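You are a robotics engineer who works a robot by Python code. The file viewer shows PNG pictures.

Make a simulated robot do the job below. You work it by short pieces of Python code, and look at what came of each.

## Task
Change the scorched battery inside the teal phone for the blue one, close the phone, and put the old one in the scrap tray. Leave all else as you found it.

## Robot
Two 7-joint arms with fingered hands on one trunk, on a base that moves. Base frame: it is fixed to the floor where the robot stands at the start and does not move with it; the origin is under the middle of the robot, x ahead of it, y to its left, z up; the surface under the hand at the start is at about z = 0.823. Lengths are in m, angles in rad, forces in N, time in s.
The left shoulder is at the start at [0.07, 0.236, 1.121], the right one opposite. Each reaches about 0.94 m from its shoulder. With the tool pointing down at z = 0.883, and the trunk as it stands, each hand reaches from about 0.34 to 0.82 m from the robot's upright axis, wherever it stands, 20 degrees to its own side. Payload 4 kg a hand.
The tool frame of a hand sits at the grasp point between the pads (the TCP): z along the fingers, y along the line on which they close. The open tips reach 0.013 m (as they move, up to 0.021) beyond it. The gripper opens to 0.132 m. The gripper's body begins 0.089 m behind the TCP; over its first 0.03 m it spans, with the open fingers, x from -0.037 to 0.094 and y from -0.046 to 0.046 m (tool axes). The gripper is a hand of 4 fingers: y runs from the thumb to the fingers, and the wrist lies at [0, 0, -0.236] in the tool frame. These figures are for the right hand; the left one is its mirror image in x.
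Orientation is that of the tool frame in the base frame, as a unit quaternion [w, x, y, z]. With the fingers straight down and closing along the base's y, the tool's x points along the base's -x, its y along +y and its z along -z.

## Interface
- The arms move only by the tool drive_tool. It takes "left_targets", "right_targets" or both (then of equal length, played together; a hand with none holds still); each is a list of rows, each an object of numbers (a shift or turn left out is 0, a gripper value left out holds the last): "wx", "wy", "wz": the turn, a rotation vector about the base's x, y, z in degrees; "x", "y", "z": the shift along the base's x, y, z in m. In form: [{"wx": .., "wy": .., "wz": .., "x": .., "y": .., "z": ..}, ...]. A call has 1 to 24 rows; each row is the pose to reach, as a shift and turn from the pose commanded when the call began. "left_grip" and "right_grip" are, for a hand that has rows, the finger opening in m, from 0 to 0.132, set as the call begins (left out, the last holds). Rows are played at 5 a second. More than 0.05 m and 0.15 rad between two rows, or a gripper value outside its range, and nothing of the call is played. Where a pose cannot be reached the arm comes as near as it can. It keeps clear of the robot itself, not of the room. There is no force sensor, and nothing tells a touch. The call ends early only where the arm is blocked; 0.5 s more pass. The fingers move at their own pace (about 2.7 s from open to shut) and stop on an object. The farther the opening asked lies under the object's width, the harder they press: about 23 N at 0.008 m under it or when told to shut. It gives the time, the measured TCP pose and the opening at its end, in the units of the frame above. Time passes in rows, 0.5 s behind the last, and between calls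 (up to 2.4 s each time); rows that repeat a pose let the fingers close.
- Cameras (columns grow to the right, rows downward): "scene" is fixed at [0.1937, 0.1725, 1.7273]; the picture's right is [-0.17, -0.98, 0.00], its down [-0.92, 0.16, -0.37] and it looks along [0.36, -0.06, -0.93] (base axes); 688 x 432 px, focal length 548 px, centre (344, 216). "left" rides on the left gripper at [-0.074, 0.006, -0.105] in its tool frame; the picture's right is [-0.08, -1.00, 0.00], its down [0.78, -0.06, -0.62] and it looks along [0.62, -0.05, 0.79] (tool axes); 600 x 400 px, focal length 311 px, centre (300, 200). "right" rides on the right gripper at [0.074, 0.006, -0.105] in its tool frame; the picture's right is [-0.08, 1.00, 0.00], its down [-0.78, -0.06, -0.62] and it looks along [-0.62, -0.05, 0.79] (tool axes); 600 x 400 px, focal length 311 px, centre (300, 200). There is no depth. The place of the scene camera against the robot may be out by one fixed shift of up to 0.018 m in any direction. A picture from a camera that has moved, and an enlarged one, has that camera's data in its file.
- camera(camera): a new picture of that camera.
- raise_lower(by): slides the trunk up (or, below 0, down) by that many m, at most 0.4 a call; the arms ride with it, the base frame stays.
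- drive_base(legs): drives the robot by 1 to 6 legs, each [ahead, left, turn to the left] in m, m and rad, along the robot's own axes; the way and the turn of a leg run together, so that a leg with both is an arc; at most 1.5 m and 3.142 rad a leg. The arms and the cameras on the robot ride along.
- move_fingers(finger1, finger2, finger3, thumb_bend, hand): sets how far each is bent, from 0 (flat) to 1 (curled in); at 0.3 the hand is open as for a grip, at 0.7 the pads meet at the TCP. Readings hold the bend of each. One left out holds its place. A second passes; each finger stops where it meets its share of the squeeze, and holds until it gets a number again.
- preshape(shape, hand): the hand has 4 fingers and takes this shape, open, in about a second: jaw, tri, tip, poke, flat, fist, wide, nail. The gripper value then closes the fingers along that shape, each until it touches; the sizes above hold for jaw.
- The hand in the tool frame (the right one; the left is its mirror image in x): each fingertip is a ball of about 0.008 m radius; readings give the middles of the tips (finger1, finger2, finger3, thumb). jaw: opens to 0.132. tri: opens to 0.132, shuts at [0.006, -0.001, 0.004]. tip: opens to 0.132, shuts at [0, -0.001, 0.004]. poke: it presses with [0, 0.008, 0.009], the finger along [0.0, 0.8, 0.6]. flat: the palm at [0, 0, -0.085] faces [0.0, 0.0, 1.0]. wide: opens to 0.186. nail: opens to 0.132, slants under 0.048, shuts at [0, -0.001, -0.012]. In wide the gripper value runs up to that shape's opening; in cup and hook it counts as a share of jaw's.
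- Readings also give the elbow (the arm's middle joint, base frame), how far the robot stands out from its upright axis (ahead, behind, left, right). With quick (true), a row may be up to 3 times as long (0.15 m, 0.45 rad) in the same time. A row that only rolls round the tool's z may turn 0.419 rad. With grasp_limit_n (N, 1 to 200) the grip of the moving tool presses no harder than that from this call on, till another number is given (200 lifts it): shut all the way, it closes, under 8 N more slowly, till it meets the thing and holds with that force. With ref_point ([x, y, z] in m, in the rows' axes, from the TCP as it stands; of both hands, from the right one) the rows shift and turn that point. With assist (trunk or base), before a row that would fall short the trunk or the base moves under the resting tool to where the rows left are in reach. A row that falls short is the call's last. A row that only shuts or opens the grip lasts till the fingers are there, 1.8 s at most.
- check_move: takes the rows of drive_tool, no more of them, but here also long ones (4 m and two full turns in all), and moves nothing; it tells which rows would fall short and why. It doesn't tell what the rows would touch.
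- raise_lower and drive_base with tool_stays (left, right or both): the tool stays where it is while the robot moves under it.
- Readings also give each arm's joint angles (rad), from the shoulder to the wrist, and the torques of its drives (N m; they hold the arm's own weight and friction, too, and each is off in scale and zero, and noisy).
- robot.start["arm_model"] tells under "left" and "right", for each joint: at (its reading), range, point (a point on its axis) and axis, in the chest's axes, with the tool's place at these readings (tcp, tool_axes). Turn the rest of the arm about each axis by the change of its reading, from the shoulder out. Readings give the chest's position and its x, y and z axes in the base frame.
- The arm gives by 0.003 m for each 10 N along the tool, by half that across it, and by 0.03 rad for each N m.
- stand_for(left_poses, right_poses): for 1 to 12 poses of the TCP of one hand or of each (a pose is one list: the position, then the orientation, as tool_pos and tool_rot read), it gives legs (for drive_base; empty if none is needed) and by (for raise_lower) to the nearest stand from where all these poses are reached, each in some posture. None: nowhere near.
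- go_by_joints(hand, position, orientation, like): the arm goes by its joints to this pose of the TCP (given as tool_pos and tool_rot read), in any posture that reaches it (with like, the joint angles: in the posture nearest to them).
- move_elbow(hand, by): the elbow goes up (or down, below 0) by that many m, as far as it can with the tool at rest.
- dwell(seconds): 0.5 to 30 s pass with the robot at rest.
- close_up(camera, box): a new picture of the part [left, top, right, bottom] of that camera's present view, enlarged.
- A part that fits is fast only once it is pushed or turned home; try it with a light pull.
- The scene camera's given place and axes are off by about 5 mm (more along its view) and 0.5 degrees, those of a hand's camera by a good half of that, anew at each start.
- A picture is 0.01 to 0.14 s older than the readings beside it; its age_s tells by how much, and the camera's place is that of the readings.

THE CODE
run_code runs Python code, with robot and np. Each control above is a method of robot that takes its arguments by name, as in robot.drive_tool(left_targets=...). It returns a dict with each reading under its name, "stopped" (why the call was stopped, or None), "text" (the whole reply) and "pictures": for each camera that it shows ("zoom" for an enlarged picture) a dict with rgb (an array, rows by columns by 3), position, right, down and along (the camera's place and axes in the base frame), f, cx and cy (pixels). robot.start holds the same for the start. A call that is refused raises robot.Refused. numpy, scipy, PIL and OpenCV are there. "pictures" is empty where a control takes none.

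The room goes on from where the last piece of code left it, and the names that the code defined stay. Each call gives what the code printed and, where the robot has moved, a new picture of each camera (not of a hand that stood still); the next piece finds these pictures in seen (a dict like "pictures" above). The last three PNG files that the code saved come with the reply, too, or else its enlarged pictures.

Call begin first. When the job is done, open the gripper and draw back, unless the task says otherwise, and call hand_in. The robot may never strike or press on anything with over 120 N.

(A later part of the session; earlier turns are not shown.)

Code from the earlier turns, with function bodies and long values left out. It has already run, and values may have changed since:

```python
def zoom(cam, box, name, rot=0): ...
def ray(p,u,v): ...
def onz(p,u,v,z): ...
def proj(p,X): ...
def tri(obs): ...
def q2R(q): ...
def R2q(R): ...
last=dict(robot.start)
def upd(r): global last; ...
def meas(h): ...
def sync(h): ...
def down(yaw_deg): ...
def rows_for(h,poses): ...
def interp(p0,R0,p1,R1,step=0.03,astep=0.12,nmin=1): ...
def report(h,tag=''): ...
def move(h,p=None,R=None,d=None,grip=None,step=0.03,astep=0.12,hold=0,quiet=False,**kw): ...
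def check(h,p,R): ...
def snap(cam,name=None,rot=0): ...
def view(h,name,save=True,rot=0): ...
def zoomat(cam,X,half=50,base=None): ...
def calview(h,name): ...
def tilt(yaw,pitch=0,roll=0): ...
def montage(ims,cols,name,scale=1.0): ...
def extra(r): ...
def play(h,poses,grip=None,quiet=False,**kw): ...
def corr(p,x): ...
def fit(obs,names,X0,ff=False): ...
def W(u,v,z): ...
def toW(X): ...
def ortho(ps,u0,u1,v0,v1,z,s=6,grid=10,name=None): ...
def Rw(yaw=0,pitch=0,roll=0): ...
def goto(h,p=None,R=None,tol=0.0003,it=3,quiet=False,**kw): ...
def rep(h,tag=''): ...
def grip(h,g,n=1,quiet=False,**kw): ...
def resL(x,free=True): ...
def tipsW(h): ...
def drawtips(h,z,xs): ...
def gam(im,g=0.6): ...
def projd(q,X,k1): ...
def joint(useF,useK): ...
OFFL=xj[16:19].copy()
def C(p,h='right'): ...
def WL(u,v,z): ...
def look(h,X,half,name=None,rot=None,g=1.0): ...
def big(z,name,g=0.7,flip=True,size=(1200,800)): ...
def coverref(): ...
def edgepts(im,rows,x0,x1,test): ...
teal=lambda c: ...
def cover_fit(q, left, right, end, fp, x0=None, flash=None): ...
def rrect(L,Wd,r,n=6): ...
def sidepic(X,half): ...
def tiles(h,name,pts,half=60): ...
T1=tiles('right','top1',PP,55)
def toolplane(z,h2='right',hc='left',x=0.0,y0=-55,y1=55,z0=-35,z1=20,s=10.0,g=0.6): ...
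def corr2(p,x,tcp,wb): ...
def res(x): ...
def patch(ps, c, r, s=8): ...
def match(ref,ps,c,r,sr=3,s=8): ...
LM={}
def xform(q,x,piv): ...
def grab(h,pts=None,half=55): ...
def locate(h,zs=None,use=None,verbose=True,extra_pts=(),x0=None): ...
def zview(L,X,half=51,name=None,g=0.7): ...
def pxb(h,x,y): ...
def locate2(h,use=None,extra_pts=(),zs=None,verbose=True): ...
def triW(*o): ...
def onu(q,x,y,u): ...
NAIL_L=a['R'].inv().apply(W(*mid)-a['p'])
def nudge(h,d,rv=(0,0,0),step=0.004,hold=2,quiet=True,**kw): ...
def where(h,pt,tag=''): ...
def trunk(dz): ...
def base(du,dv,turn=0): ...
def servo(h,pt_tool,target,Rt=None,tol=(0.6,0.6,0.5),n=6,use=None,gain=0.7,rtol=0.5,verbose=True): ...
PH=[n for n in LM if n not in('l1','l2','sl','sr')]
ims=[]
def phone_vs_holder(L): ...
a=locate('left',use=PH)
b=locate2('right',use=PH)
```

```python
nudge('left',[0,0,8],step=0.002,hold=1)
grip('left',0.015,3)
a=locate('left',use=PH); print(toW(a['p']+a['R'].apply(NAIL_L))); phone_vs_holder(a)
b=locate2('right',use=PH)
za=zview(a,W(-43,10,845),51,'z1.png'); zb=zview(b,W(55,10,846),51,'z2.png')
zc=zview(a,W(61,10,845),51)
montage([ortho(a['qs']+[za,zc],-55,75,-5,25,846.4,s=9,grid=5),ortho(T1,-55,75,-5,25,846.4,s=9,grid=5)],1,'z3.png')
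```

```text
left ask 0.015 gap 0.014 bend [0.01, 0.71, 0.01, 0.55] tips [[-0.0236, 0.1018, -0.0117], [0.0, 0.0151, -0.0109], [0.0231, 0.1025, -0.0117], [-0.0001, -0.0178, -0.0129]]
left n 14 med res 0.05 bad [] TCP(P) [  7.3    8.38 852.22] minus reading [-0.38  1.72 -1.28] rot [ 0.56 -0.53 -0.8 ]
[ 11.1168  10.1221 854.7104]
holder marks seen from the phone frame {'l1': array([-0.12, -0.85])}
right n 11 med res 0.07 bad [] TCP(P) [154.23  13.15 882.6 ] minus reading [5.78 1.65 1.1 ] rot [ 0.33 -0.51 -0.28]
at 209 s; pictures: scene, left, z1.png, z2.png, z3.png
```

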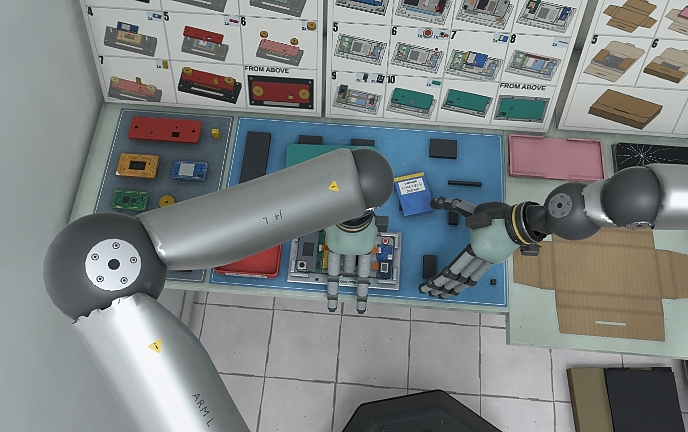

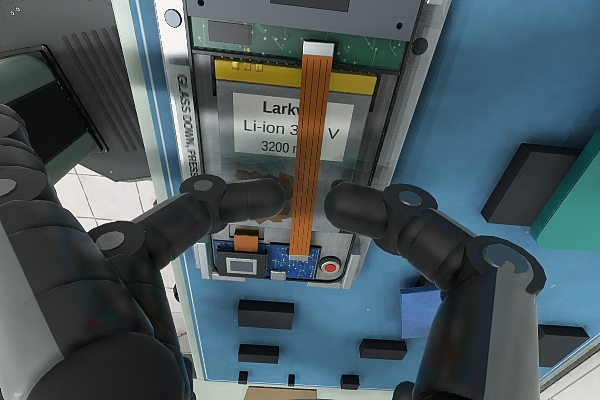

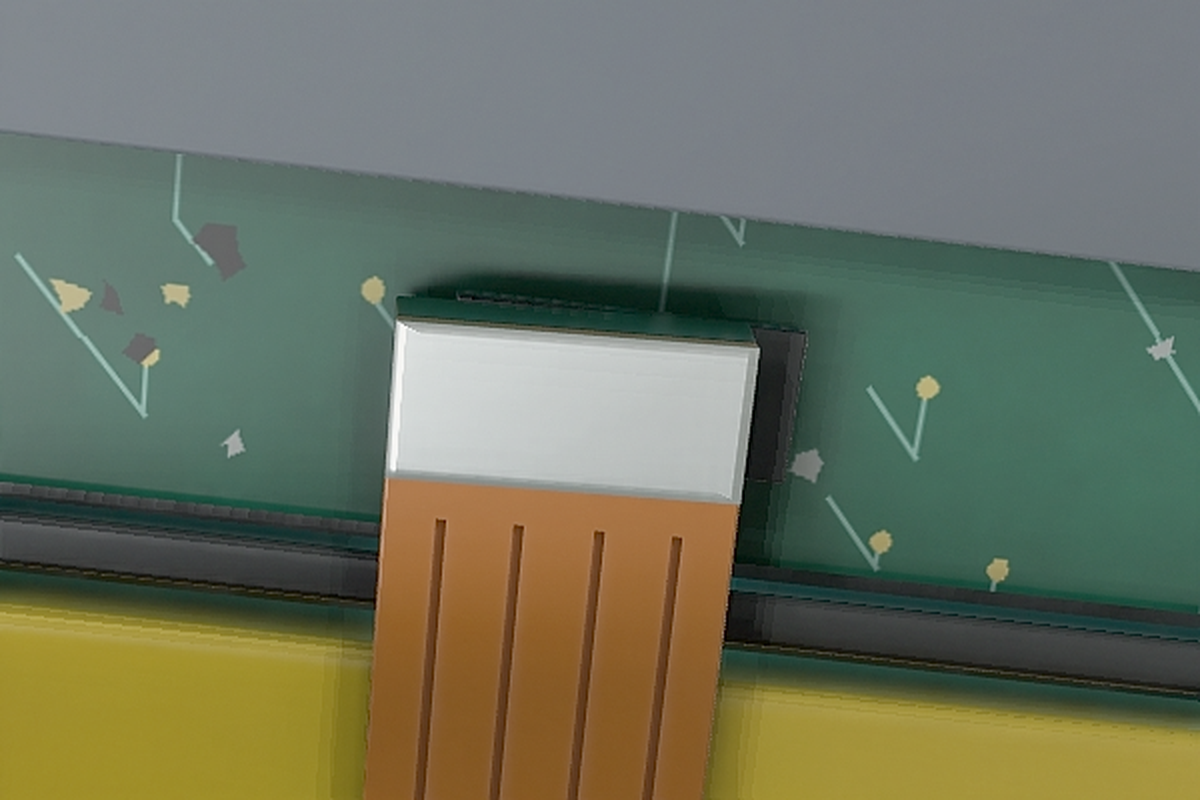

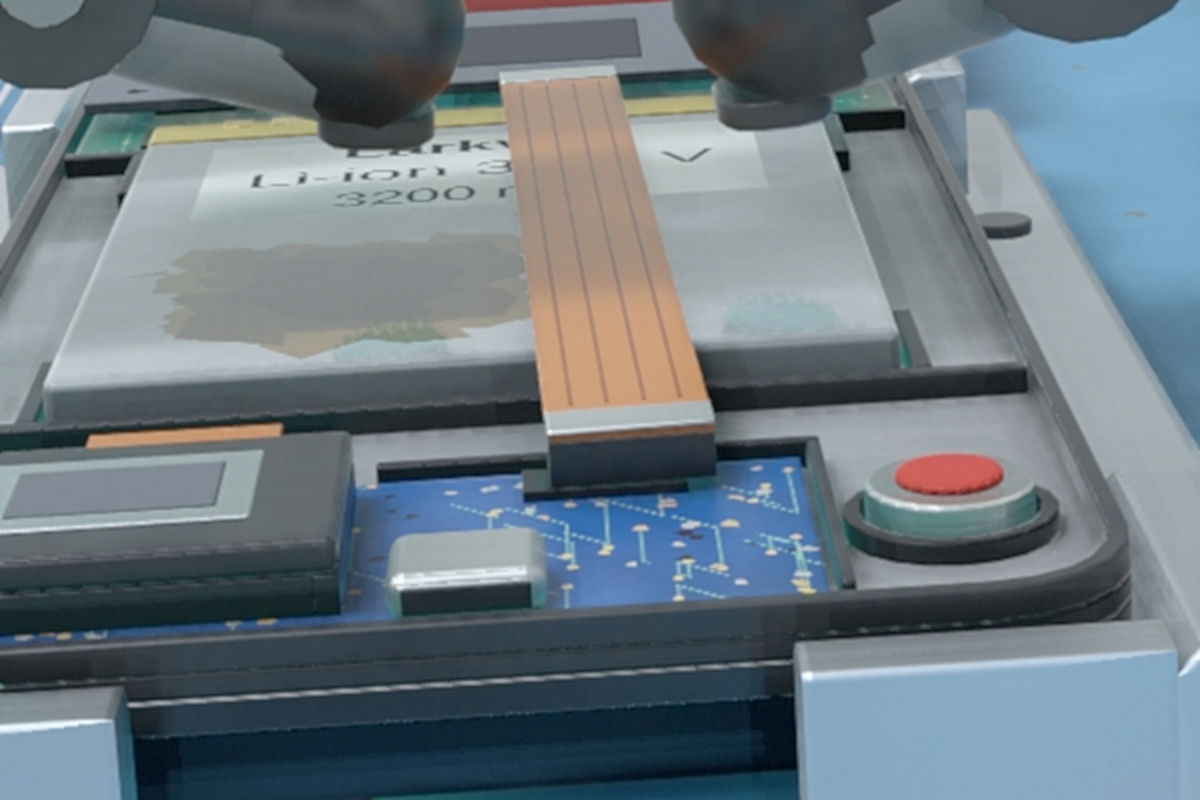

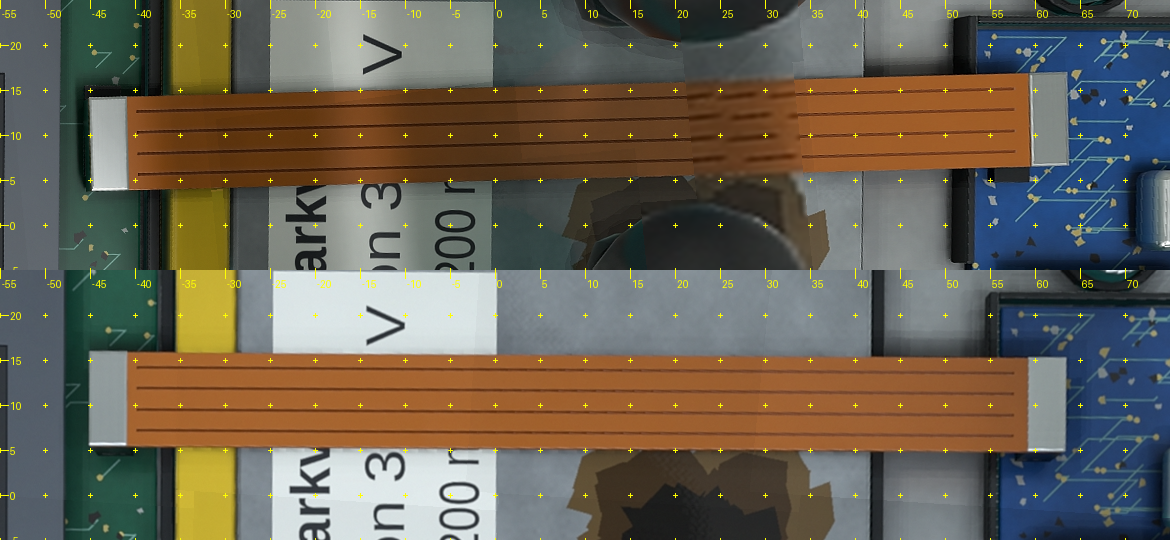

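```python
a=servo('left',NAIL_L,[9,10.6,850],Rw(90),tol=(1.2,1,1),n=4,use=PH)
a=servo('left',NAIL_L,[9,10.6,845.6],Rw(90),tol=(1.2,1,0.5),n=5,use=PH)
grip('left',0.0,8,grasp_limit_n=5)
ims=[]
def both(X=W(9,10,850)):
    global a
    a=locate('left',use=PH); print(toW(a['p']+a['R'].apply(NAIL_L)),last['left_finger_gap'])
    zb=zview(b,X,51); ims.append(gam(zb['rgb'],0.7)[::-1,::-1]); ims.append(a['zs'][0]['rgb'])
both()
nudge('left',[0,0,4],step=0.002,hold=1); both()
montage(ims,2,'z1.png')
```

```text
servo [ 11.12  10.12 854.71] rot err [0.14 0.13 0.14] cmd [  9.6   5.1 853.4]
 servo [  8.53  11.85 852.06] rot err [0.02 0.33 0.14] cmd [  8.1   5.1 849.6]
 servo [  7.58   9.33 851.66] rot err [-0.29  0.18 -0.03] cmd [  8.1   4.2 848.1]
 servo [  8.72   9.46 850.07] rot err [-0.06  0.27 -0.06] cmd [  9.1   5.1 847. ]
 servo [  9.07   9.78 849.6 ] rot err [-0.01  0.25 -0.03] cmd [  9.1   5.9 847. ]
 servo [  9.07   9.78 849.6 ] rot err [-0.01  0.25 -0.03] cmd [  9.1   5.9 847. ]
 servo [  9.61  12.82 846.16] rot err [-0.24  0.18 -0.05] cmd [  9.1   6.4 843.9]
 servo [  9.35  11.8  847.13] rot err [-0.27  0.21  0.01] cmd [  9.1   4.9 843.5]
 servo [  8.15  11.59 845.05] rot err [-0.38  0.21  0.08] cmd [  9.1   4.  842.4]
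 servo [  8.14  11.46 845.13] rot err [-0.36  0.33 -0.09] cmd [  9.7   3.3 842.8]
left ask 0.0 gap 0.0068 bend [0.2, 0.74, 0.22, 0.91] tips [[-0.0228, 0.085, -0.0009], [0.0005, 0.0105, -0.0121], [0.0222, 0.0825, 0.0007], [0.0001, -0.0128, -0.0143]]
left n 14 med res 0.09 bad [] TCP(P) [  7.     7.09 841.48] minus reading [ 0.68  0.36 -2.92] rot [ 0.71 -0.61 -0.8 ]
[ 10.8094   8.8231 843.9899] 0.0068
left n 14 med res 0.09 bad [] TCP(P) [  6.74   6.91 844.29] minus reading [-0.28  0.52 -2.31] rot [ 0.68 -0.39 -0.92]
[ 10.5663   8.6536 846.7747] 0.0043
at 216 s; pictures: scene, left, z1.png
```

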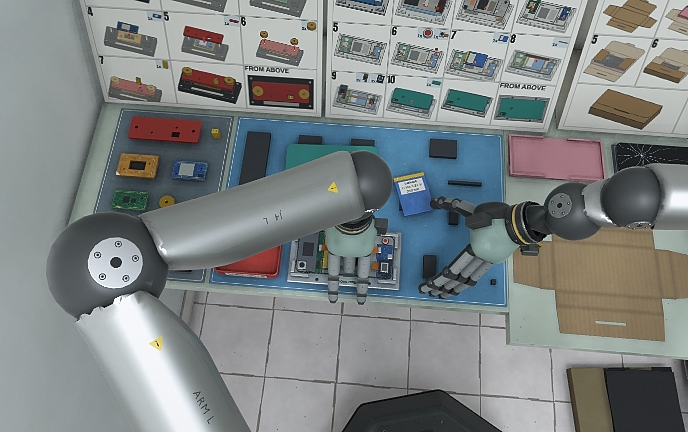

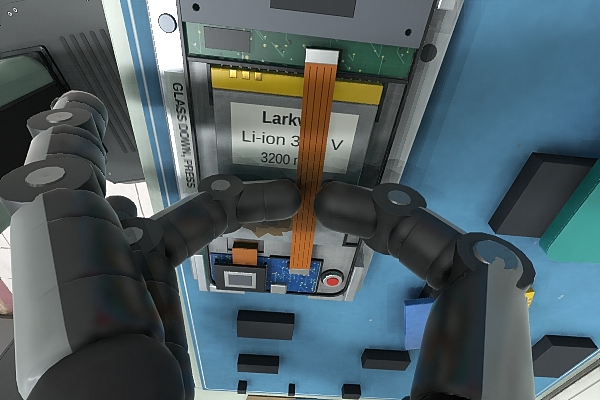

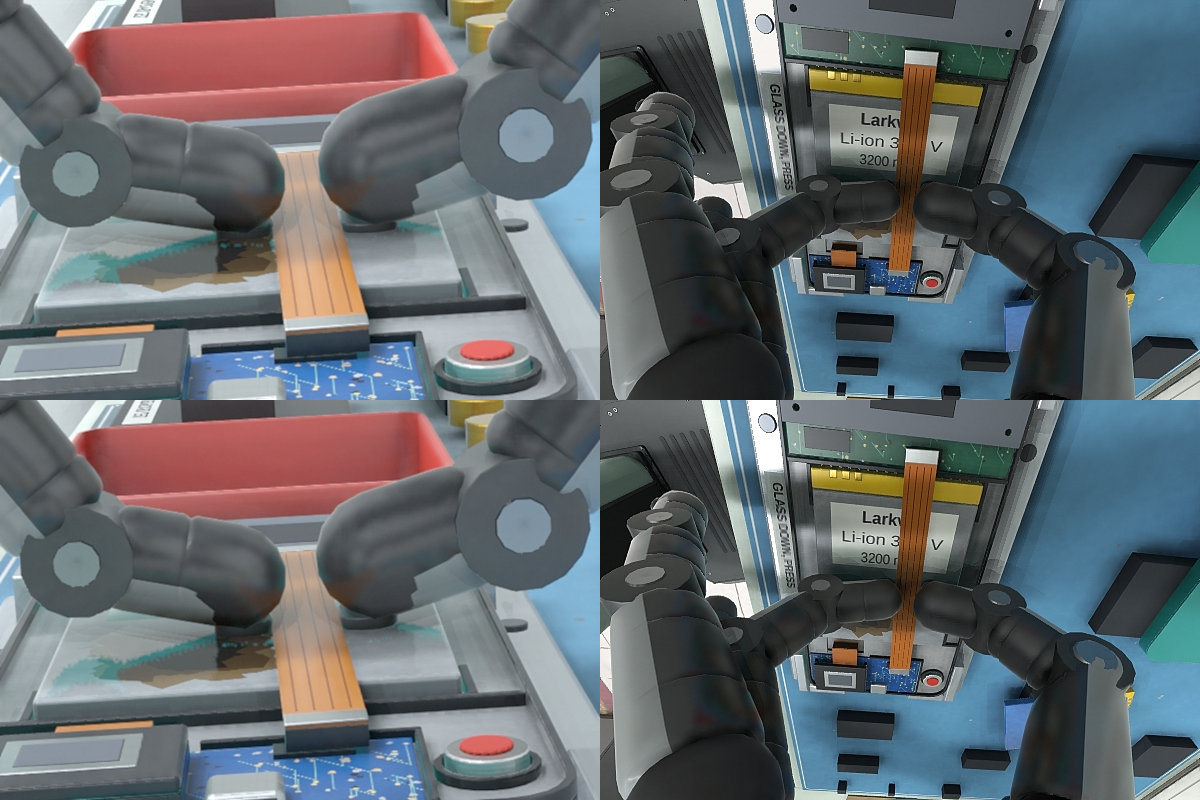

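```python
ims=[]
nudge('left',[0,0,3],step=0.0015,hold=1); both()
nudge('left',[0,0,3],step=0.0015,hold=1); both(); phone_vs_holder(a)
montage(ims,2,'z1.png')
```

```text
left n 14 med res 0.10 bad [] TCP(P) [  5.93   8.83 845.24] minus reading [-1.14  2.23 -5.76] rot [-0.06  1.6  -0.46]
[  9.8247  10.6301 847.5754] 0.004
left n 5 med res 0.03 bad ['g1'] TCP(P) [  6.2   10.04 849.85] minus reading [-1.16  3.35 -2.84] rot [ 1.93 -7.1   0.38]
[  9.662   11.7854 852.8132] 0.004
holder marks seen from the phone frame {'sr': array([ 3.57, -2.  ])}
at 218 s; pictures: scene, left, z1.png
```

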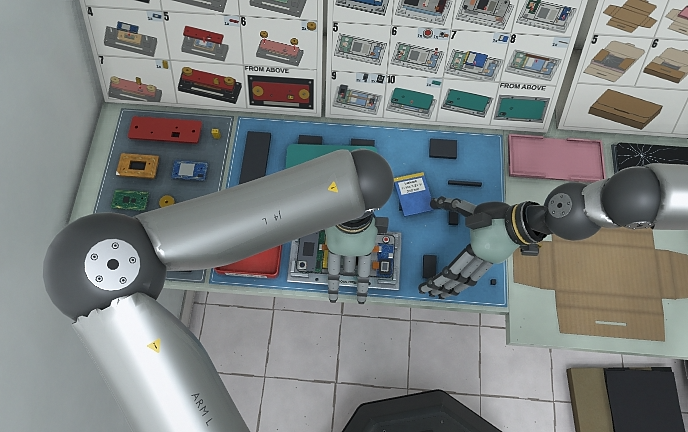

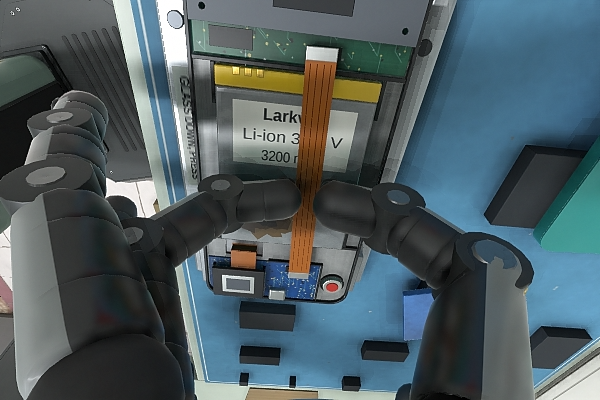

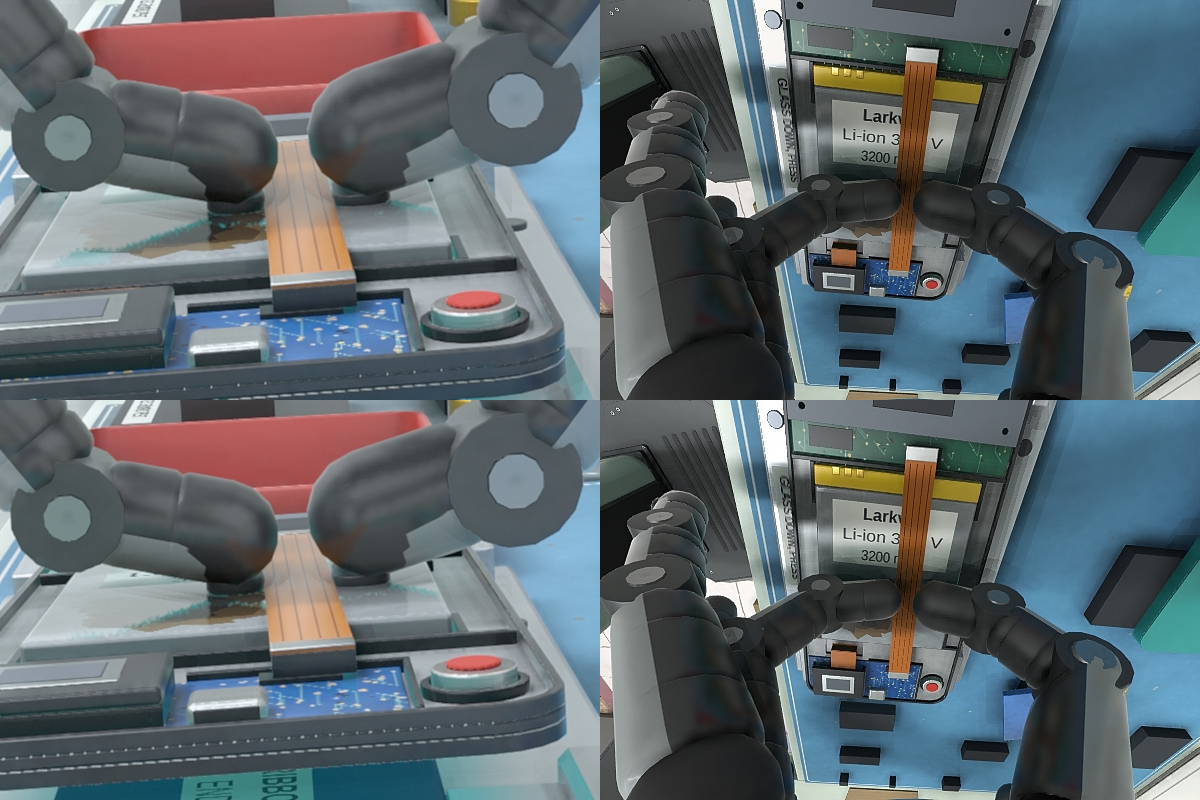

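```python
ims=[]
for i in range(2):
    nudge('left',[0,0.3,-3],step=0.0015,hold=1)
    zb=zview(b,W(50,5,846),70); ims.append(gam(zb['rgb'],0.7)[::-1,::-1]); ims.append(snap('left')['rgb']); print(last['left_finger_gap'])
montage(ims,2,'z1.png')
```

```text
0.004
0.0041
at 220 s; pictures: scene, left, z1.png
```

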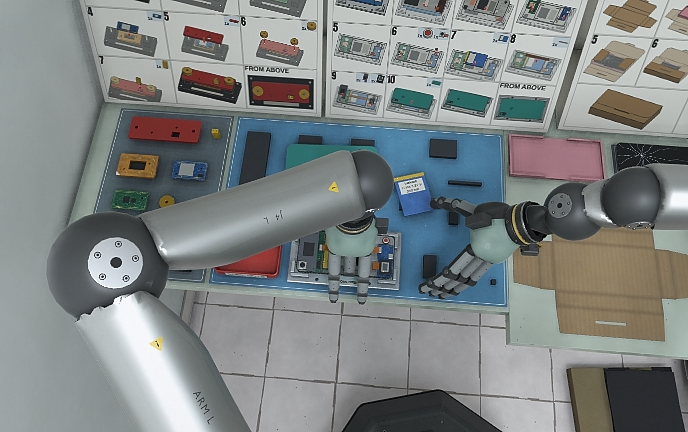

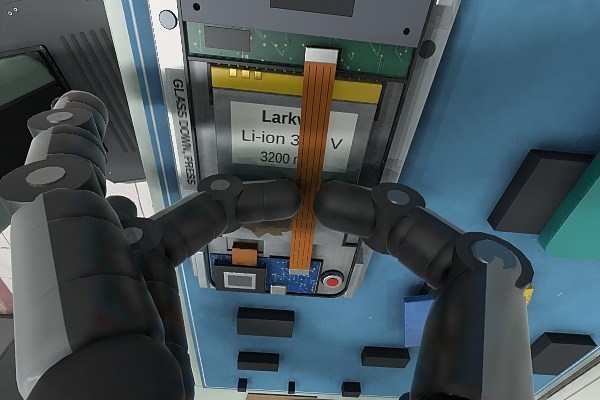

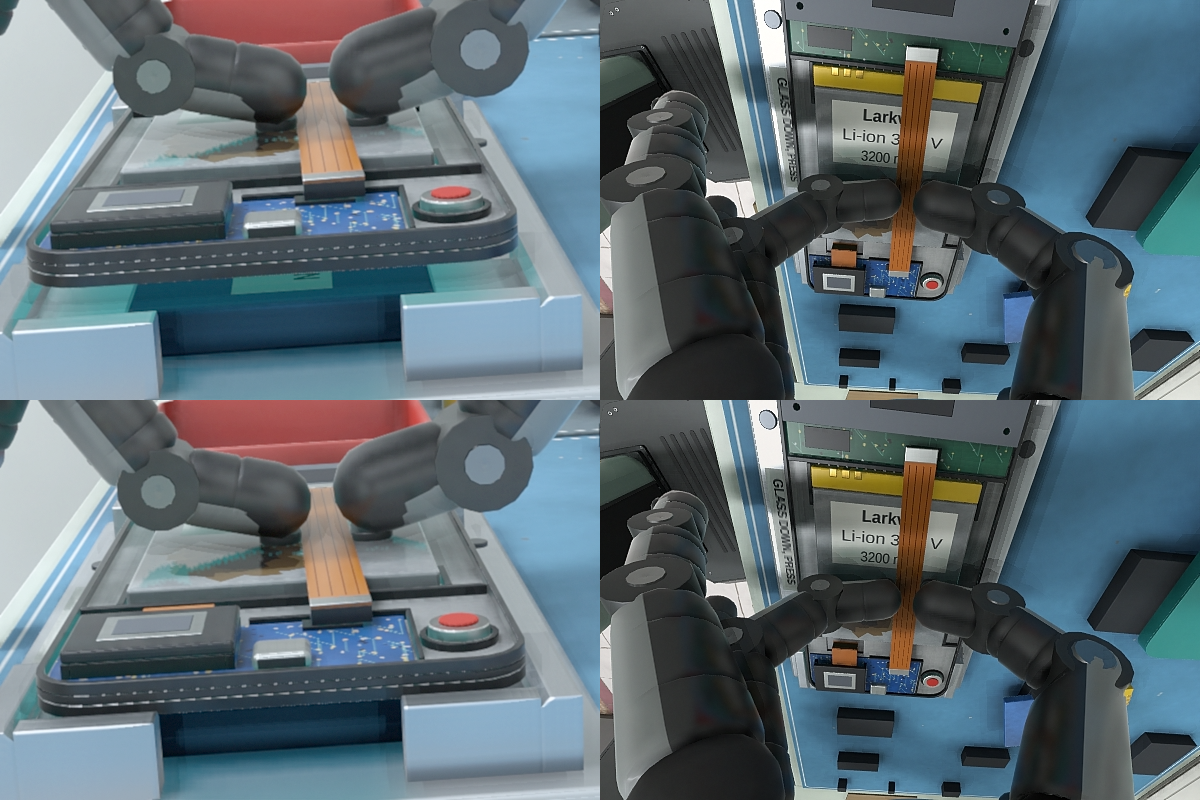

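```python
ims=[]
nudge('left',[0,0.3,-2],step=0.001,hold=1)
zb=zview(b,W(50,5,846),70,'z1.png')
a=locate('left',use=PH); print(toW(a['p']+a['R'].apply(NAIL_L)),last['left_finger_gap']); phone_vs_holder(a)
```

```text
left n 14 med res 0.08 bad [] TCP(P) [  6.59  11.11 845.15] minus reading [-0.1   2.22 -2.14] rot [ 0.76 -0.47 -0.73]
[ 10.4081  12.8408 847.6539] 0.0001
holder marks seen from the phone frame {'l1': array([ 0.4 , -0.68])}
at 221 s; pictures: scene, left, z1.png
```

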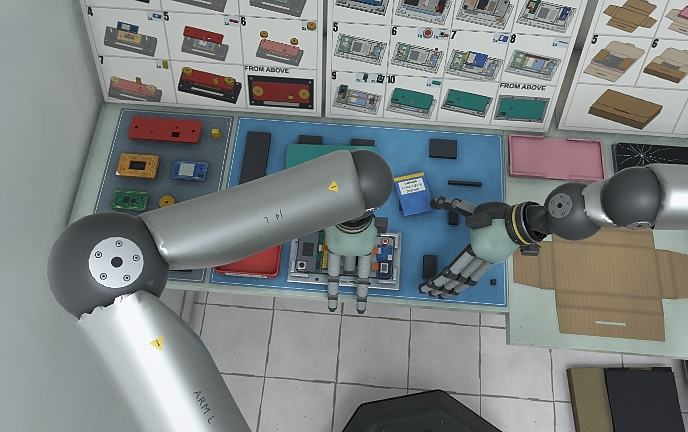

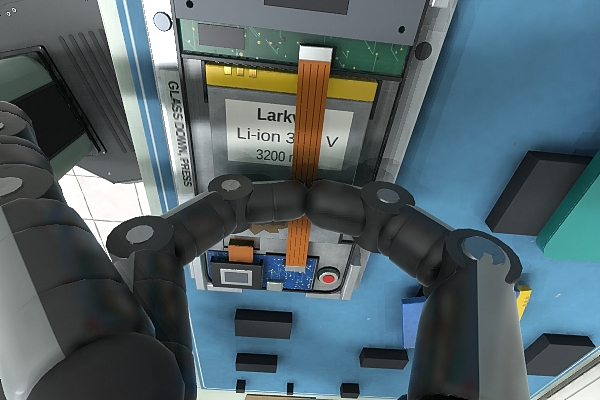

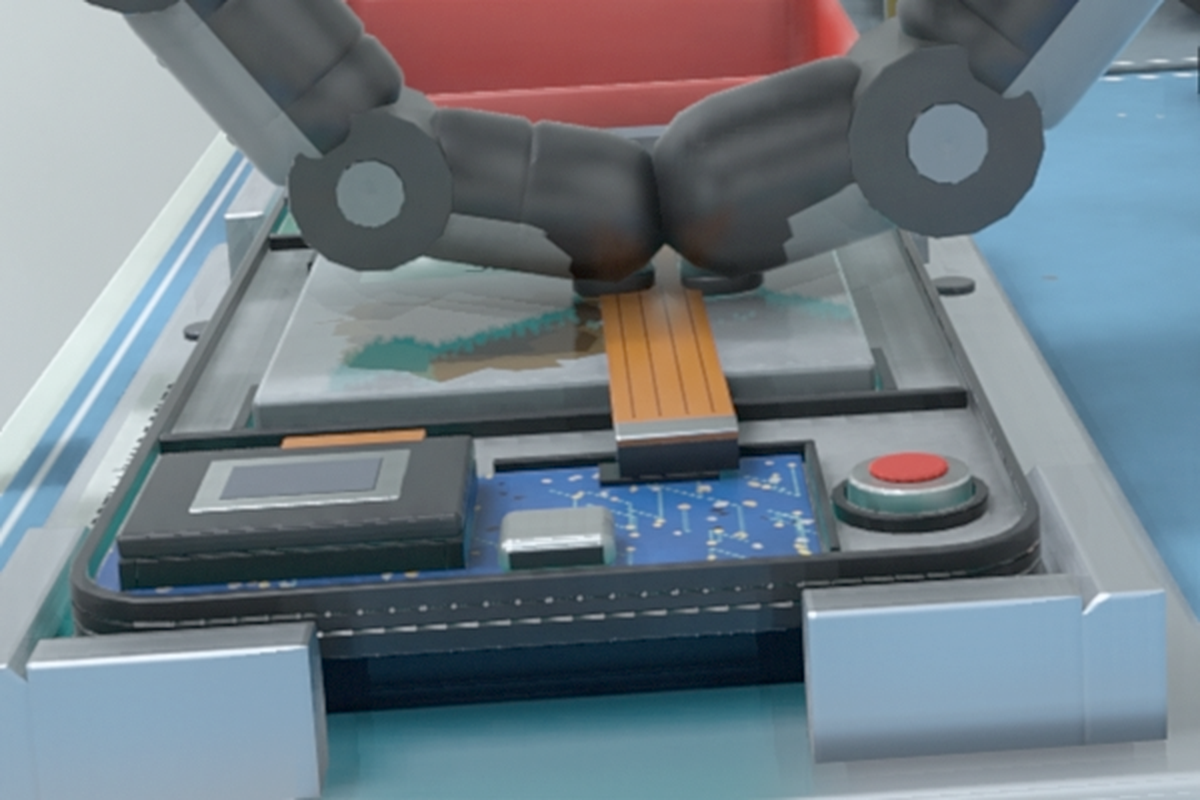

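```python
nudge('left',[0,0,10],step=0.003,hold=0)
move('left',WL(-20,10,900),Rw(90),step=0.015)
sync('left'); sync('right')
print(check('left',WL(-110,26,915),Rw(90,38)).split('\n')[0])
move('left',WL(-110,26,915),Rw(90,38))
print(check('left',WL(-2,26,857),Rw(90,38)).split('\n')[0])
upd(robot.preshape(shape='poke',hand='left')); print(last['left_fingertips'])
move('right',W(150,10,920),Rw(90,-40))
print(check('right',W(50,10,900),Rw(90)).split('\n')[0])
move('right',W(120,10,920),Rw(90))
upd(robot.preshape(shape='nail',hand='right')); grip('right',0.015,3)
move('right',W(50,10,870),Rw(90),step=0.015,hold=1)
b=locate2('right',use=PH)
zb=zview(b,b['p'],75,'z1.png')
print(last['right_joint angles'])
```

```text
left t 224.0 pos [0.4957 0.1322 0.8941] err mm [ 2.3  0.  -3.6] rot err [-0.12  0.34  0.09] gap 0.0001 stop None
every row is in reach
 left t 225.7 pos [0.5319 0.2164 0.9142] err mm [0.8 1.  1.5] rot err [-0.08 -0.42 -0.16] gap 0.0001 stop None
every row is in reach
[[-0.0238, 0.0079, -0.0302], [-0.0003, 0.0111, -0.0298], [0.0227, 0.0103, -0.0318], [0.001, 0.0014, 0.005]]
 right t 228.2 pos [ 0.4507 -0.0324  0.9194] err mm [-1.3 -1.4 -0.6] rot err [0.12 0.19 0.2 ] gap 0.1315 stop None
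every row is in reach
 right t 229.9 pos [ 0.4592 -0.0028  0.9193] err mm [-0.2 -0.8 -0.7] rot err [-0.12  0.34 -0.07] gap 0.1315 stop None
right ask 0.015 gap 0.0149 bend [0.04, 0.71, 0.01, 0.55] tips [[0.0228, 0.0973, -0.009], [0.0004, 0.0161, -0.0117], [-0.0234, 0.1014, -0.0122], [-0.0005, -0.0169, -0.0132]]
 right t 236.3 pos [0.4784 0.0649 0.8699] err mm [ 1.7 -1.  -0.1] rot err [-0.12  0.34  0.09] gap 0.0149 stop None
right n 20 med res 0.09 bad [] TCP(P) [ 52.82  13.47 868.53] minus reading [ 2.31  1.56 -1.37] rot [ 0.76 -0.41  0.05]
[2.143, -0.052, -2.079, 1.656, -0.986, 0.529, 0.393]
at 236 s; pictures: scene, right, left, z1.png
```

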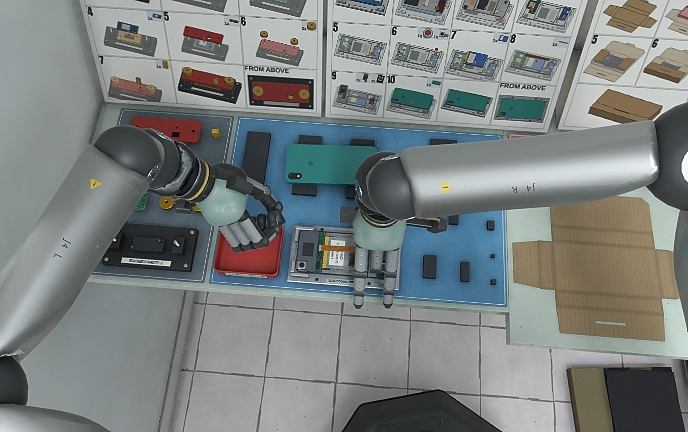

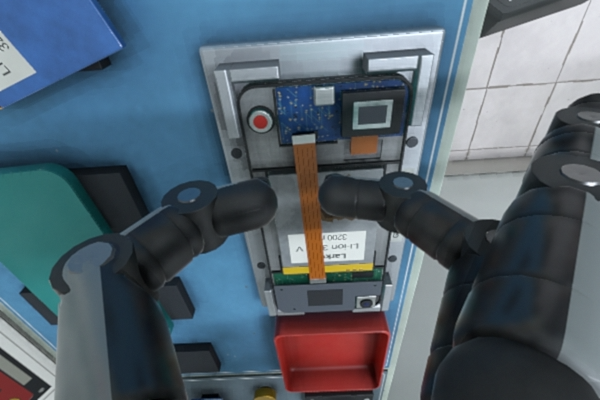

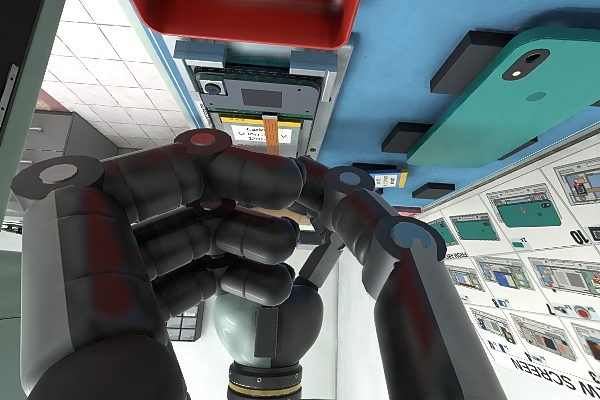

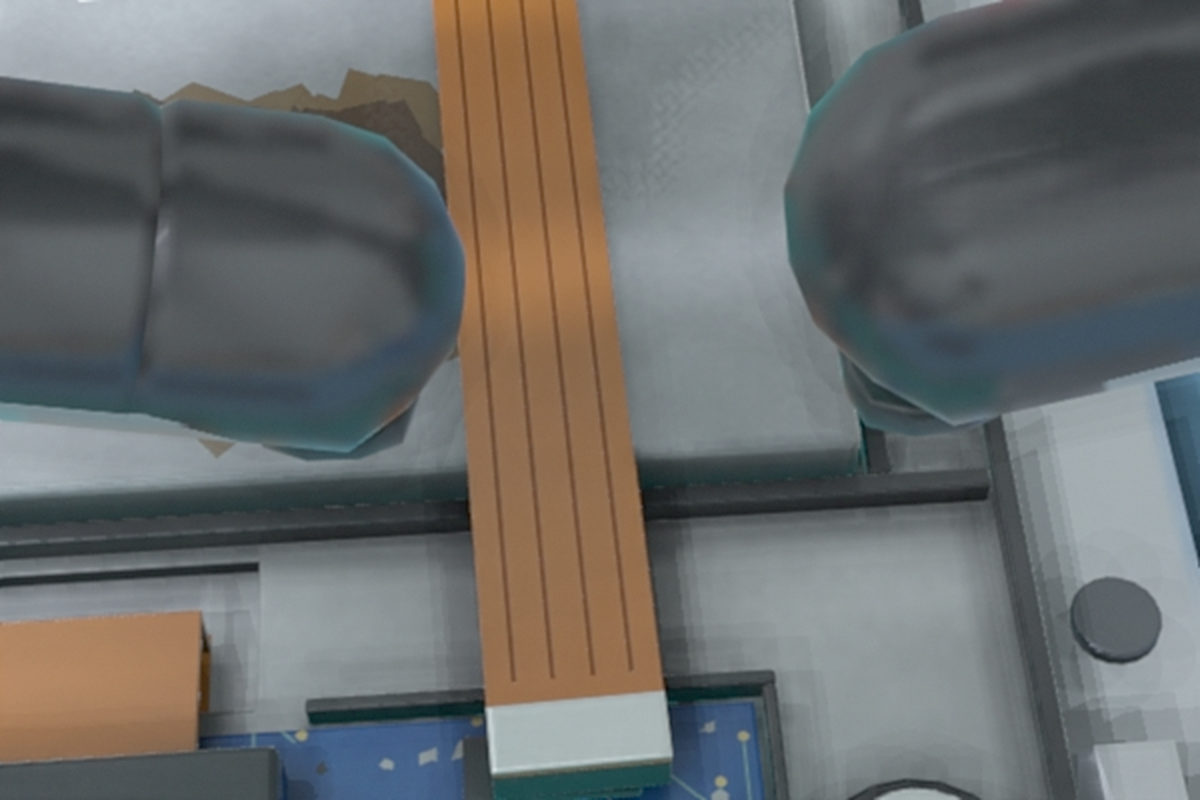

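```python
upd(robot.preshape(shape='jaw',hand='left'))
move('left',WL(-75,12,890),Rw(90,35),hold=1)
print(np.round([toW(t-OFFL) for t in tipsW('left')],1))
a=locate2('left',use=PH); b=locate2('right',use=PH)
za=zview(a,b['p'],51,'z1.png'); zb=zview(b,b['p'],75,'z2.png')
```

```text
left t 238.9 pos [0.5118 0.1831 0.8908] err mm [ 2.9 -1.9  3.1] rot err [ 0.12 -0.43  0.04] gap 0.132 stop None
[[-89.7 -59.2 875.1]
 [-70.9 -58.1 888.4]
 [-51.9 -60.  901.6]
 [-71.1  90.2 890.7]]
left n 17 med res 0.07 bad [] TCP(P) [-79.59  16.81 891.82] minus reading [-5.71  1.54 -1.28] rot [ 1.2  -0.74 -0.23]
right n 20 med res 0.09 bad [] TCP(P) [ 52.76  13.17 868.84] minus reading [ 2.09  1.43 -1.36] rot [ 0.75 -0.4  -0.07]
at 239 s; pictures: scene, left, z1.png, z2.png
```

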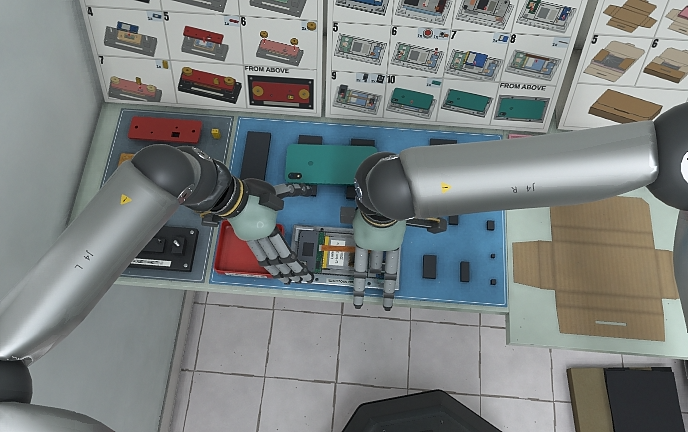

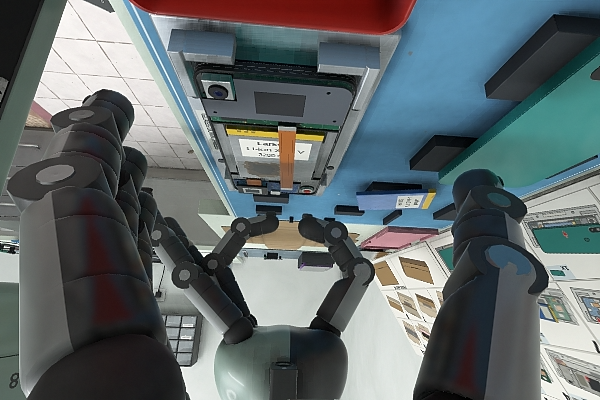

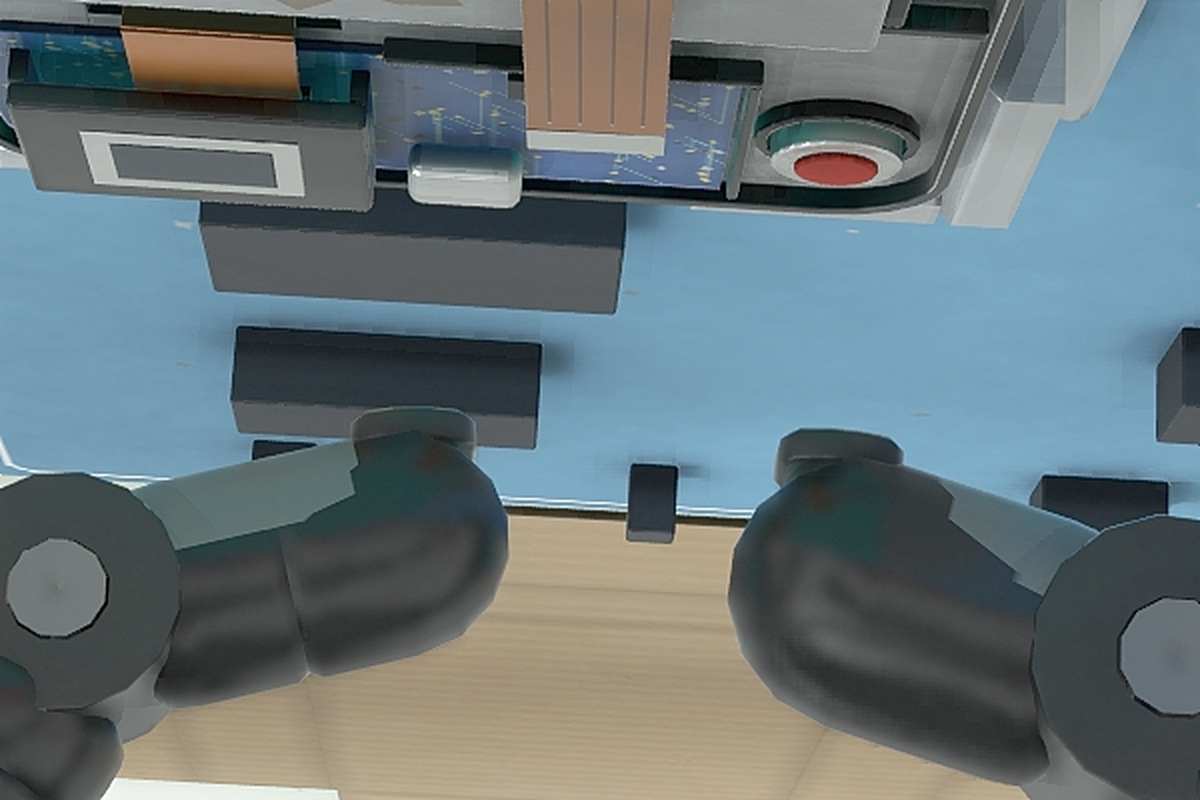

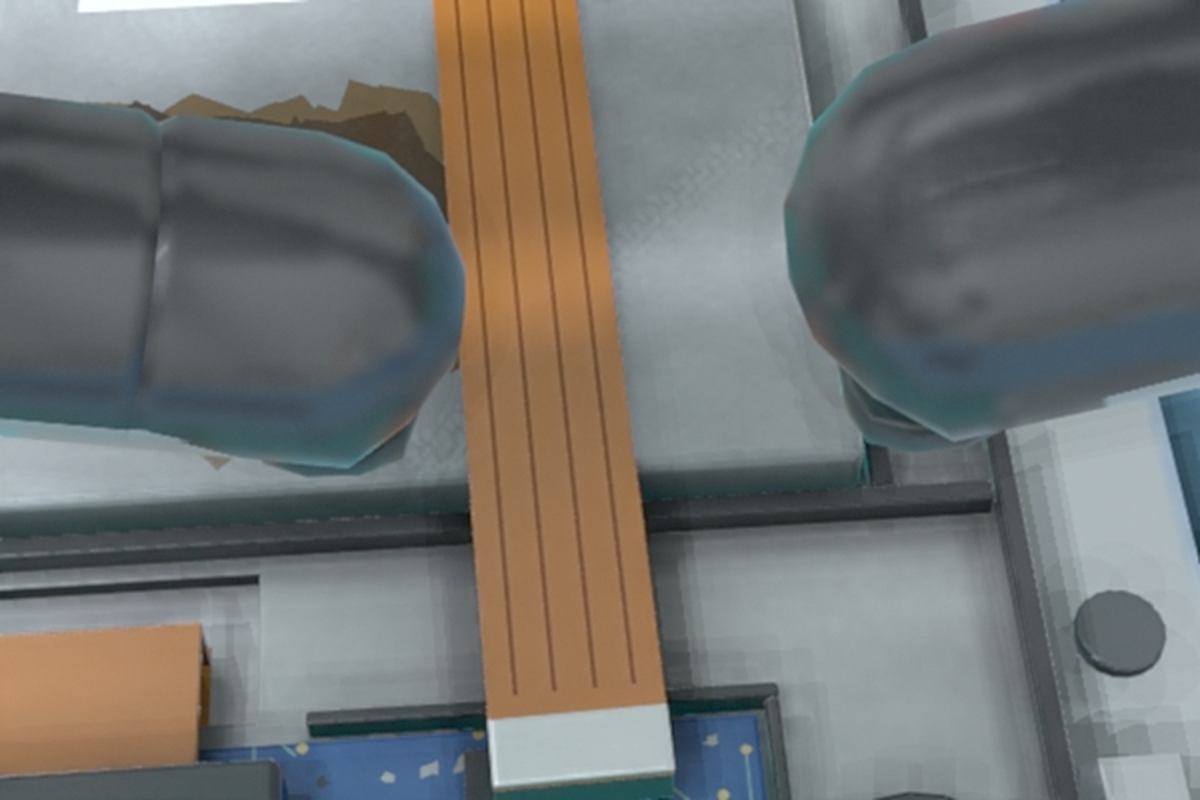

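```python
f=triW((za,*pxb('left',508,538)),(zb,*pxb('right',465,288)))
t=triW((za,*pxb('left',729,592)),(zb,*pxb('right',785,222)))
uu=(f[0]+t[0])/2
nf=onu(za,*pxb('left',476,438),uu); nt=onu(za,*pxb('left',776,463),uu); print('nail tips',nf,nt)
NAIL_R=b['R'].inv().apply(W(*(nf+nt)/2)-b['p']); print(NAIL_R*1000)
b=servo('right',NAIL_R,[50.5,11.6,853],Rw(90),tol=(1.2,1.2,1.5),n=4,use=PH)
b=servo('right',NAIL_R,[50.5,11.6,848],Rw(90),tol=(1.2,1.2,1.2),n=4,use=PH)
b=servo('right',NAIL_R,[50.5,11.6,844.5],Rw(90),tol=(1.3,1.2,0.5),n=6,use=PH)
a=locate2('left',use=PH); za=zview(a,W(50,11,848),51,'z1.png'); zb=zview(b,W(50,11,846),75,'z2.png')
```

```text
[ 52.82   6.74 879.53] [array([-0.3, -0. ]), array([-0.5,  0. ])]
[ 52.33  22.42 882.73] [array([-0.7, -0.2]), array([-1.1,  0.2])]
nail tips [ 52.58   4.13 872.43] [ 52.58  25.57 873.15]
[-0.1406 -1.7135 -3.9366]
 servo [ 52.58  14.85 872.79] rot err [-0.52  0.51 -0.01] cmd [ 50.  10. 870.]
 servo [ 49.72  12.22 853.54] rot err [-0.42  0.41 -0.01] cmd [ 48.5   7.7 851.1]
 servo [ 49.72  12.22 853.54] rot err [-0.42  0.41 -0.01] cmd [ 48.5   7.7 851.1]
 servo [ 50.73  11.04 846.73] rot err [ 0.24 -0.05  0.1 ] cmd [ 49.1   7.7 846.5]
 servo [ 51.65  10.63 850.15] rot err [-0.68 -3.56  1.16] cmd [ 49.1   7.7 847.4]
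 servo [ 50.96   9.69 848.06] rot err [ 0.57  2.1  -0.84] cmd [ 48.3   8.3 845.9]
 servo [ 50.4   12.74 848.33] rot err [ 0.2   0.95 -0.55] cmd [ 48.3   9.7 845.9]
 servo [ 50.4   12.74 848.33] rot err [ 0.2   0.95 -0.55] cmd [ 48.3   9.7 845.9]
 servo [ 51.43  10.66 844.96] rot err [ 0.25  0.4  -0.19] cmd [ 48.3   8.9 842.9]
left n 12 med res 0.05 bad [] TCP(P) [-79.13  16.57 891.58] minus reading [-5.44  1.25 -1.42] rot [ 1.22 -0.87 -0.24]
at 244 s; pictures: scene, right, z1.png, z2.png
```

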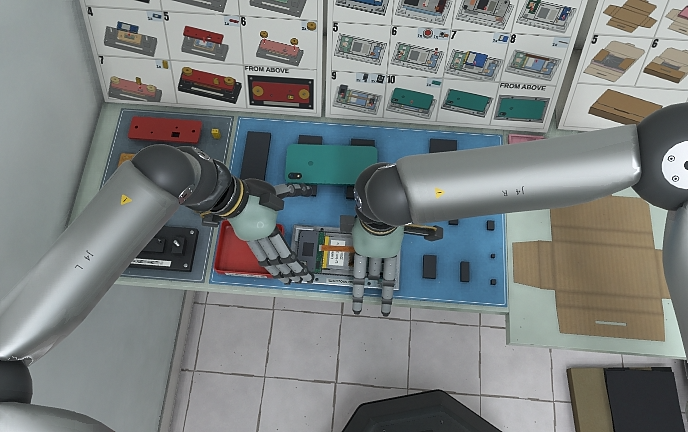

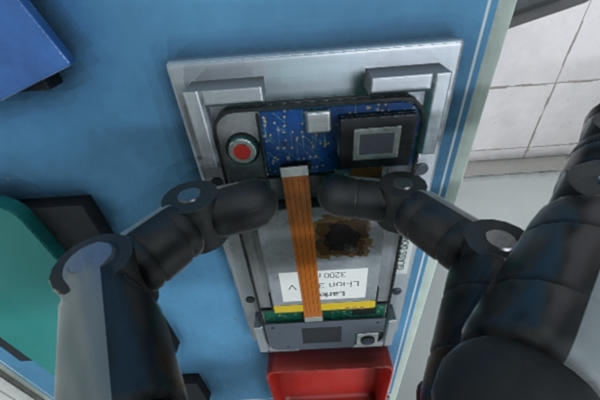

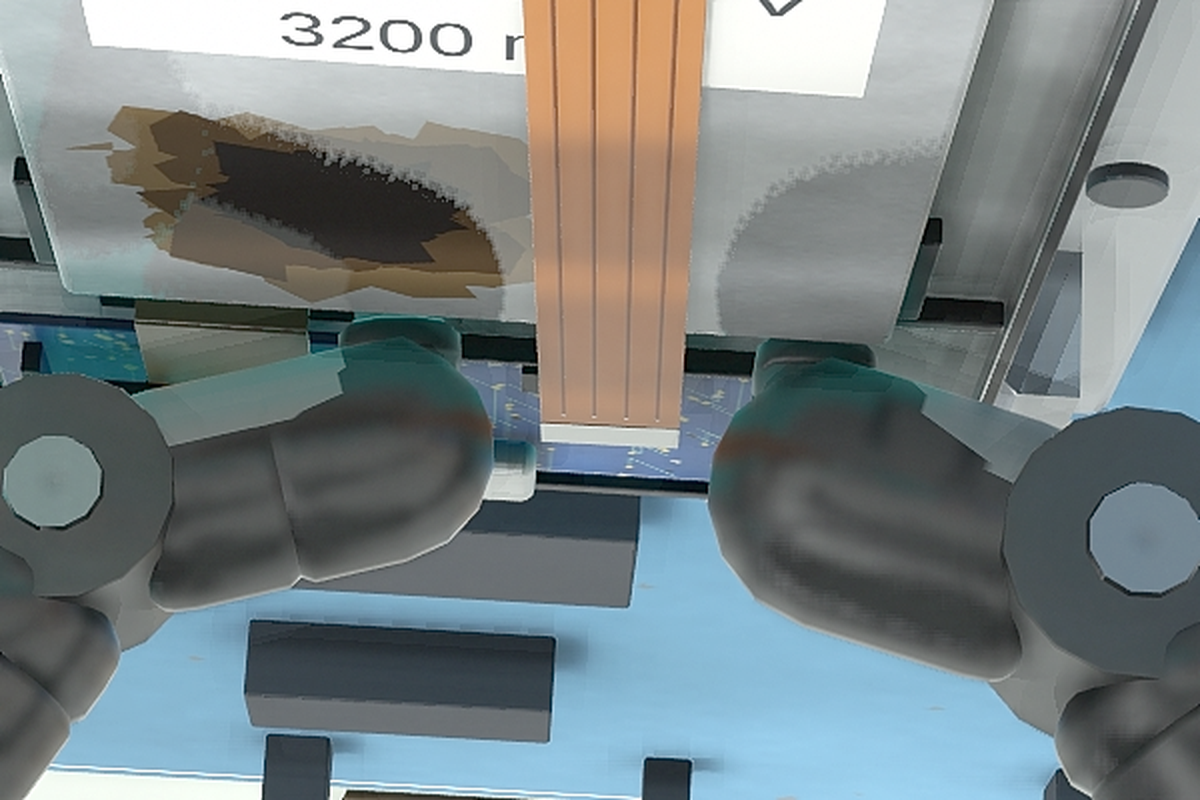

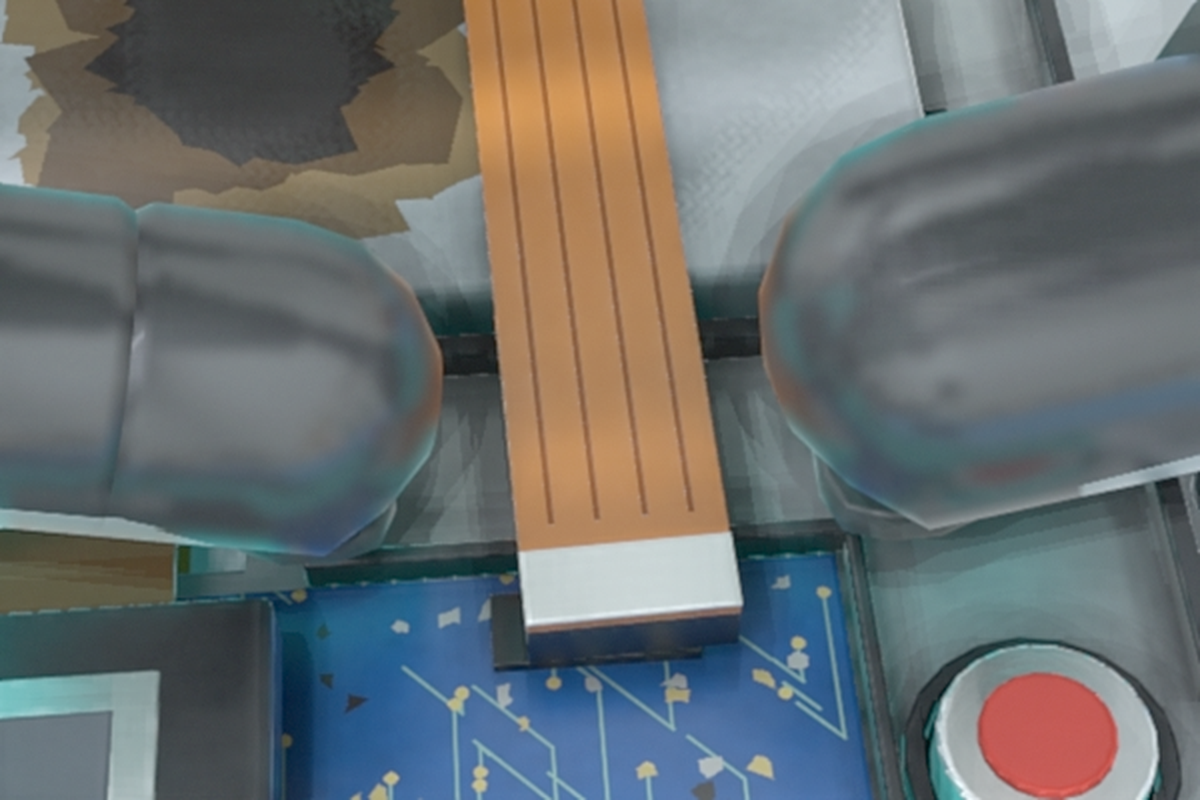

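```python
upd(robot.preshape(shape='poke',hand='left'))
Rl=Rw(90,38); TH=np.array([0.0005,0.0025,0.0045])
def thumb_to(h,c,R,off=(0,0,0),**kw):
    p=W(*(np.array(c)-off))+(OFFL if h=='left' else 0)-R.apply(TH); return move(h,p,R,**kw)
thumb_to('left',(-40,25,885),Rl,(-1.5,2.5,-3),step=0.015)
thumb_to('left',(-3,25,866),Rl,(-1.5,2.5,-3),step=0.01,hold=1)
print(np.round([toW(t-OFFL) for t in tipsW('left')],1))
b=locate('right',use=PH); print(toW(b['p']+b['R'].apply(NAIL_R)))
zb=zview(b,W(-3,25,858),90,'z1.png')
```

```text
left t 246.4 pos [0.516  0.1469 0.893 ] err mm [ 2.7 -2.6  4.1] rot err [ 0.07 -0.02 -0.21] gap 0.0001 stop None
 left t 247.8 pos [0.5046 0.1156 0.8727] err mm [0.5 2.  2.8] rot err [ 0.07 -0.02 -0.21] gap 0.0001 stop None
[[-45.4  15.  886.9]
 [-27.1  14.7 900.7]
 [ -9.3  14.4 915.4]
 [ -4.7  25.1 872. ]]
right n 18 med res 0.10 bad ['b1'] TCP(P) [ 51.52   9.21 840.7 ] minus reading [ 2.61  1.53 -0.9 ] rot [ 0.74 -0.38  0.02]
[ 51.3522  10.9435 844.6315]
at 248 s; pictures: scene, left, z1.png
```

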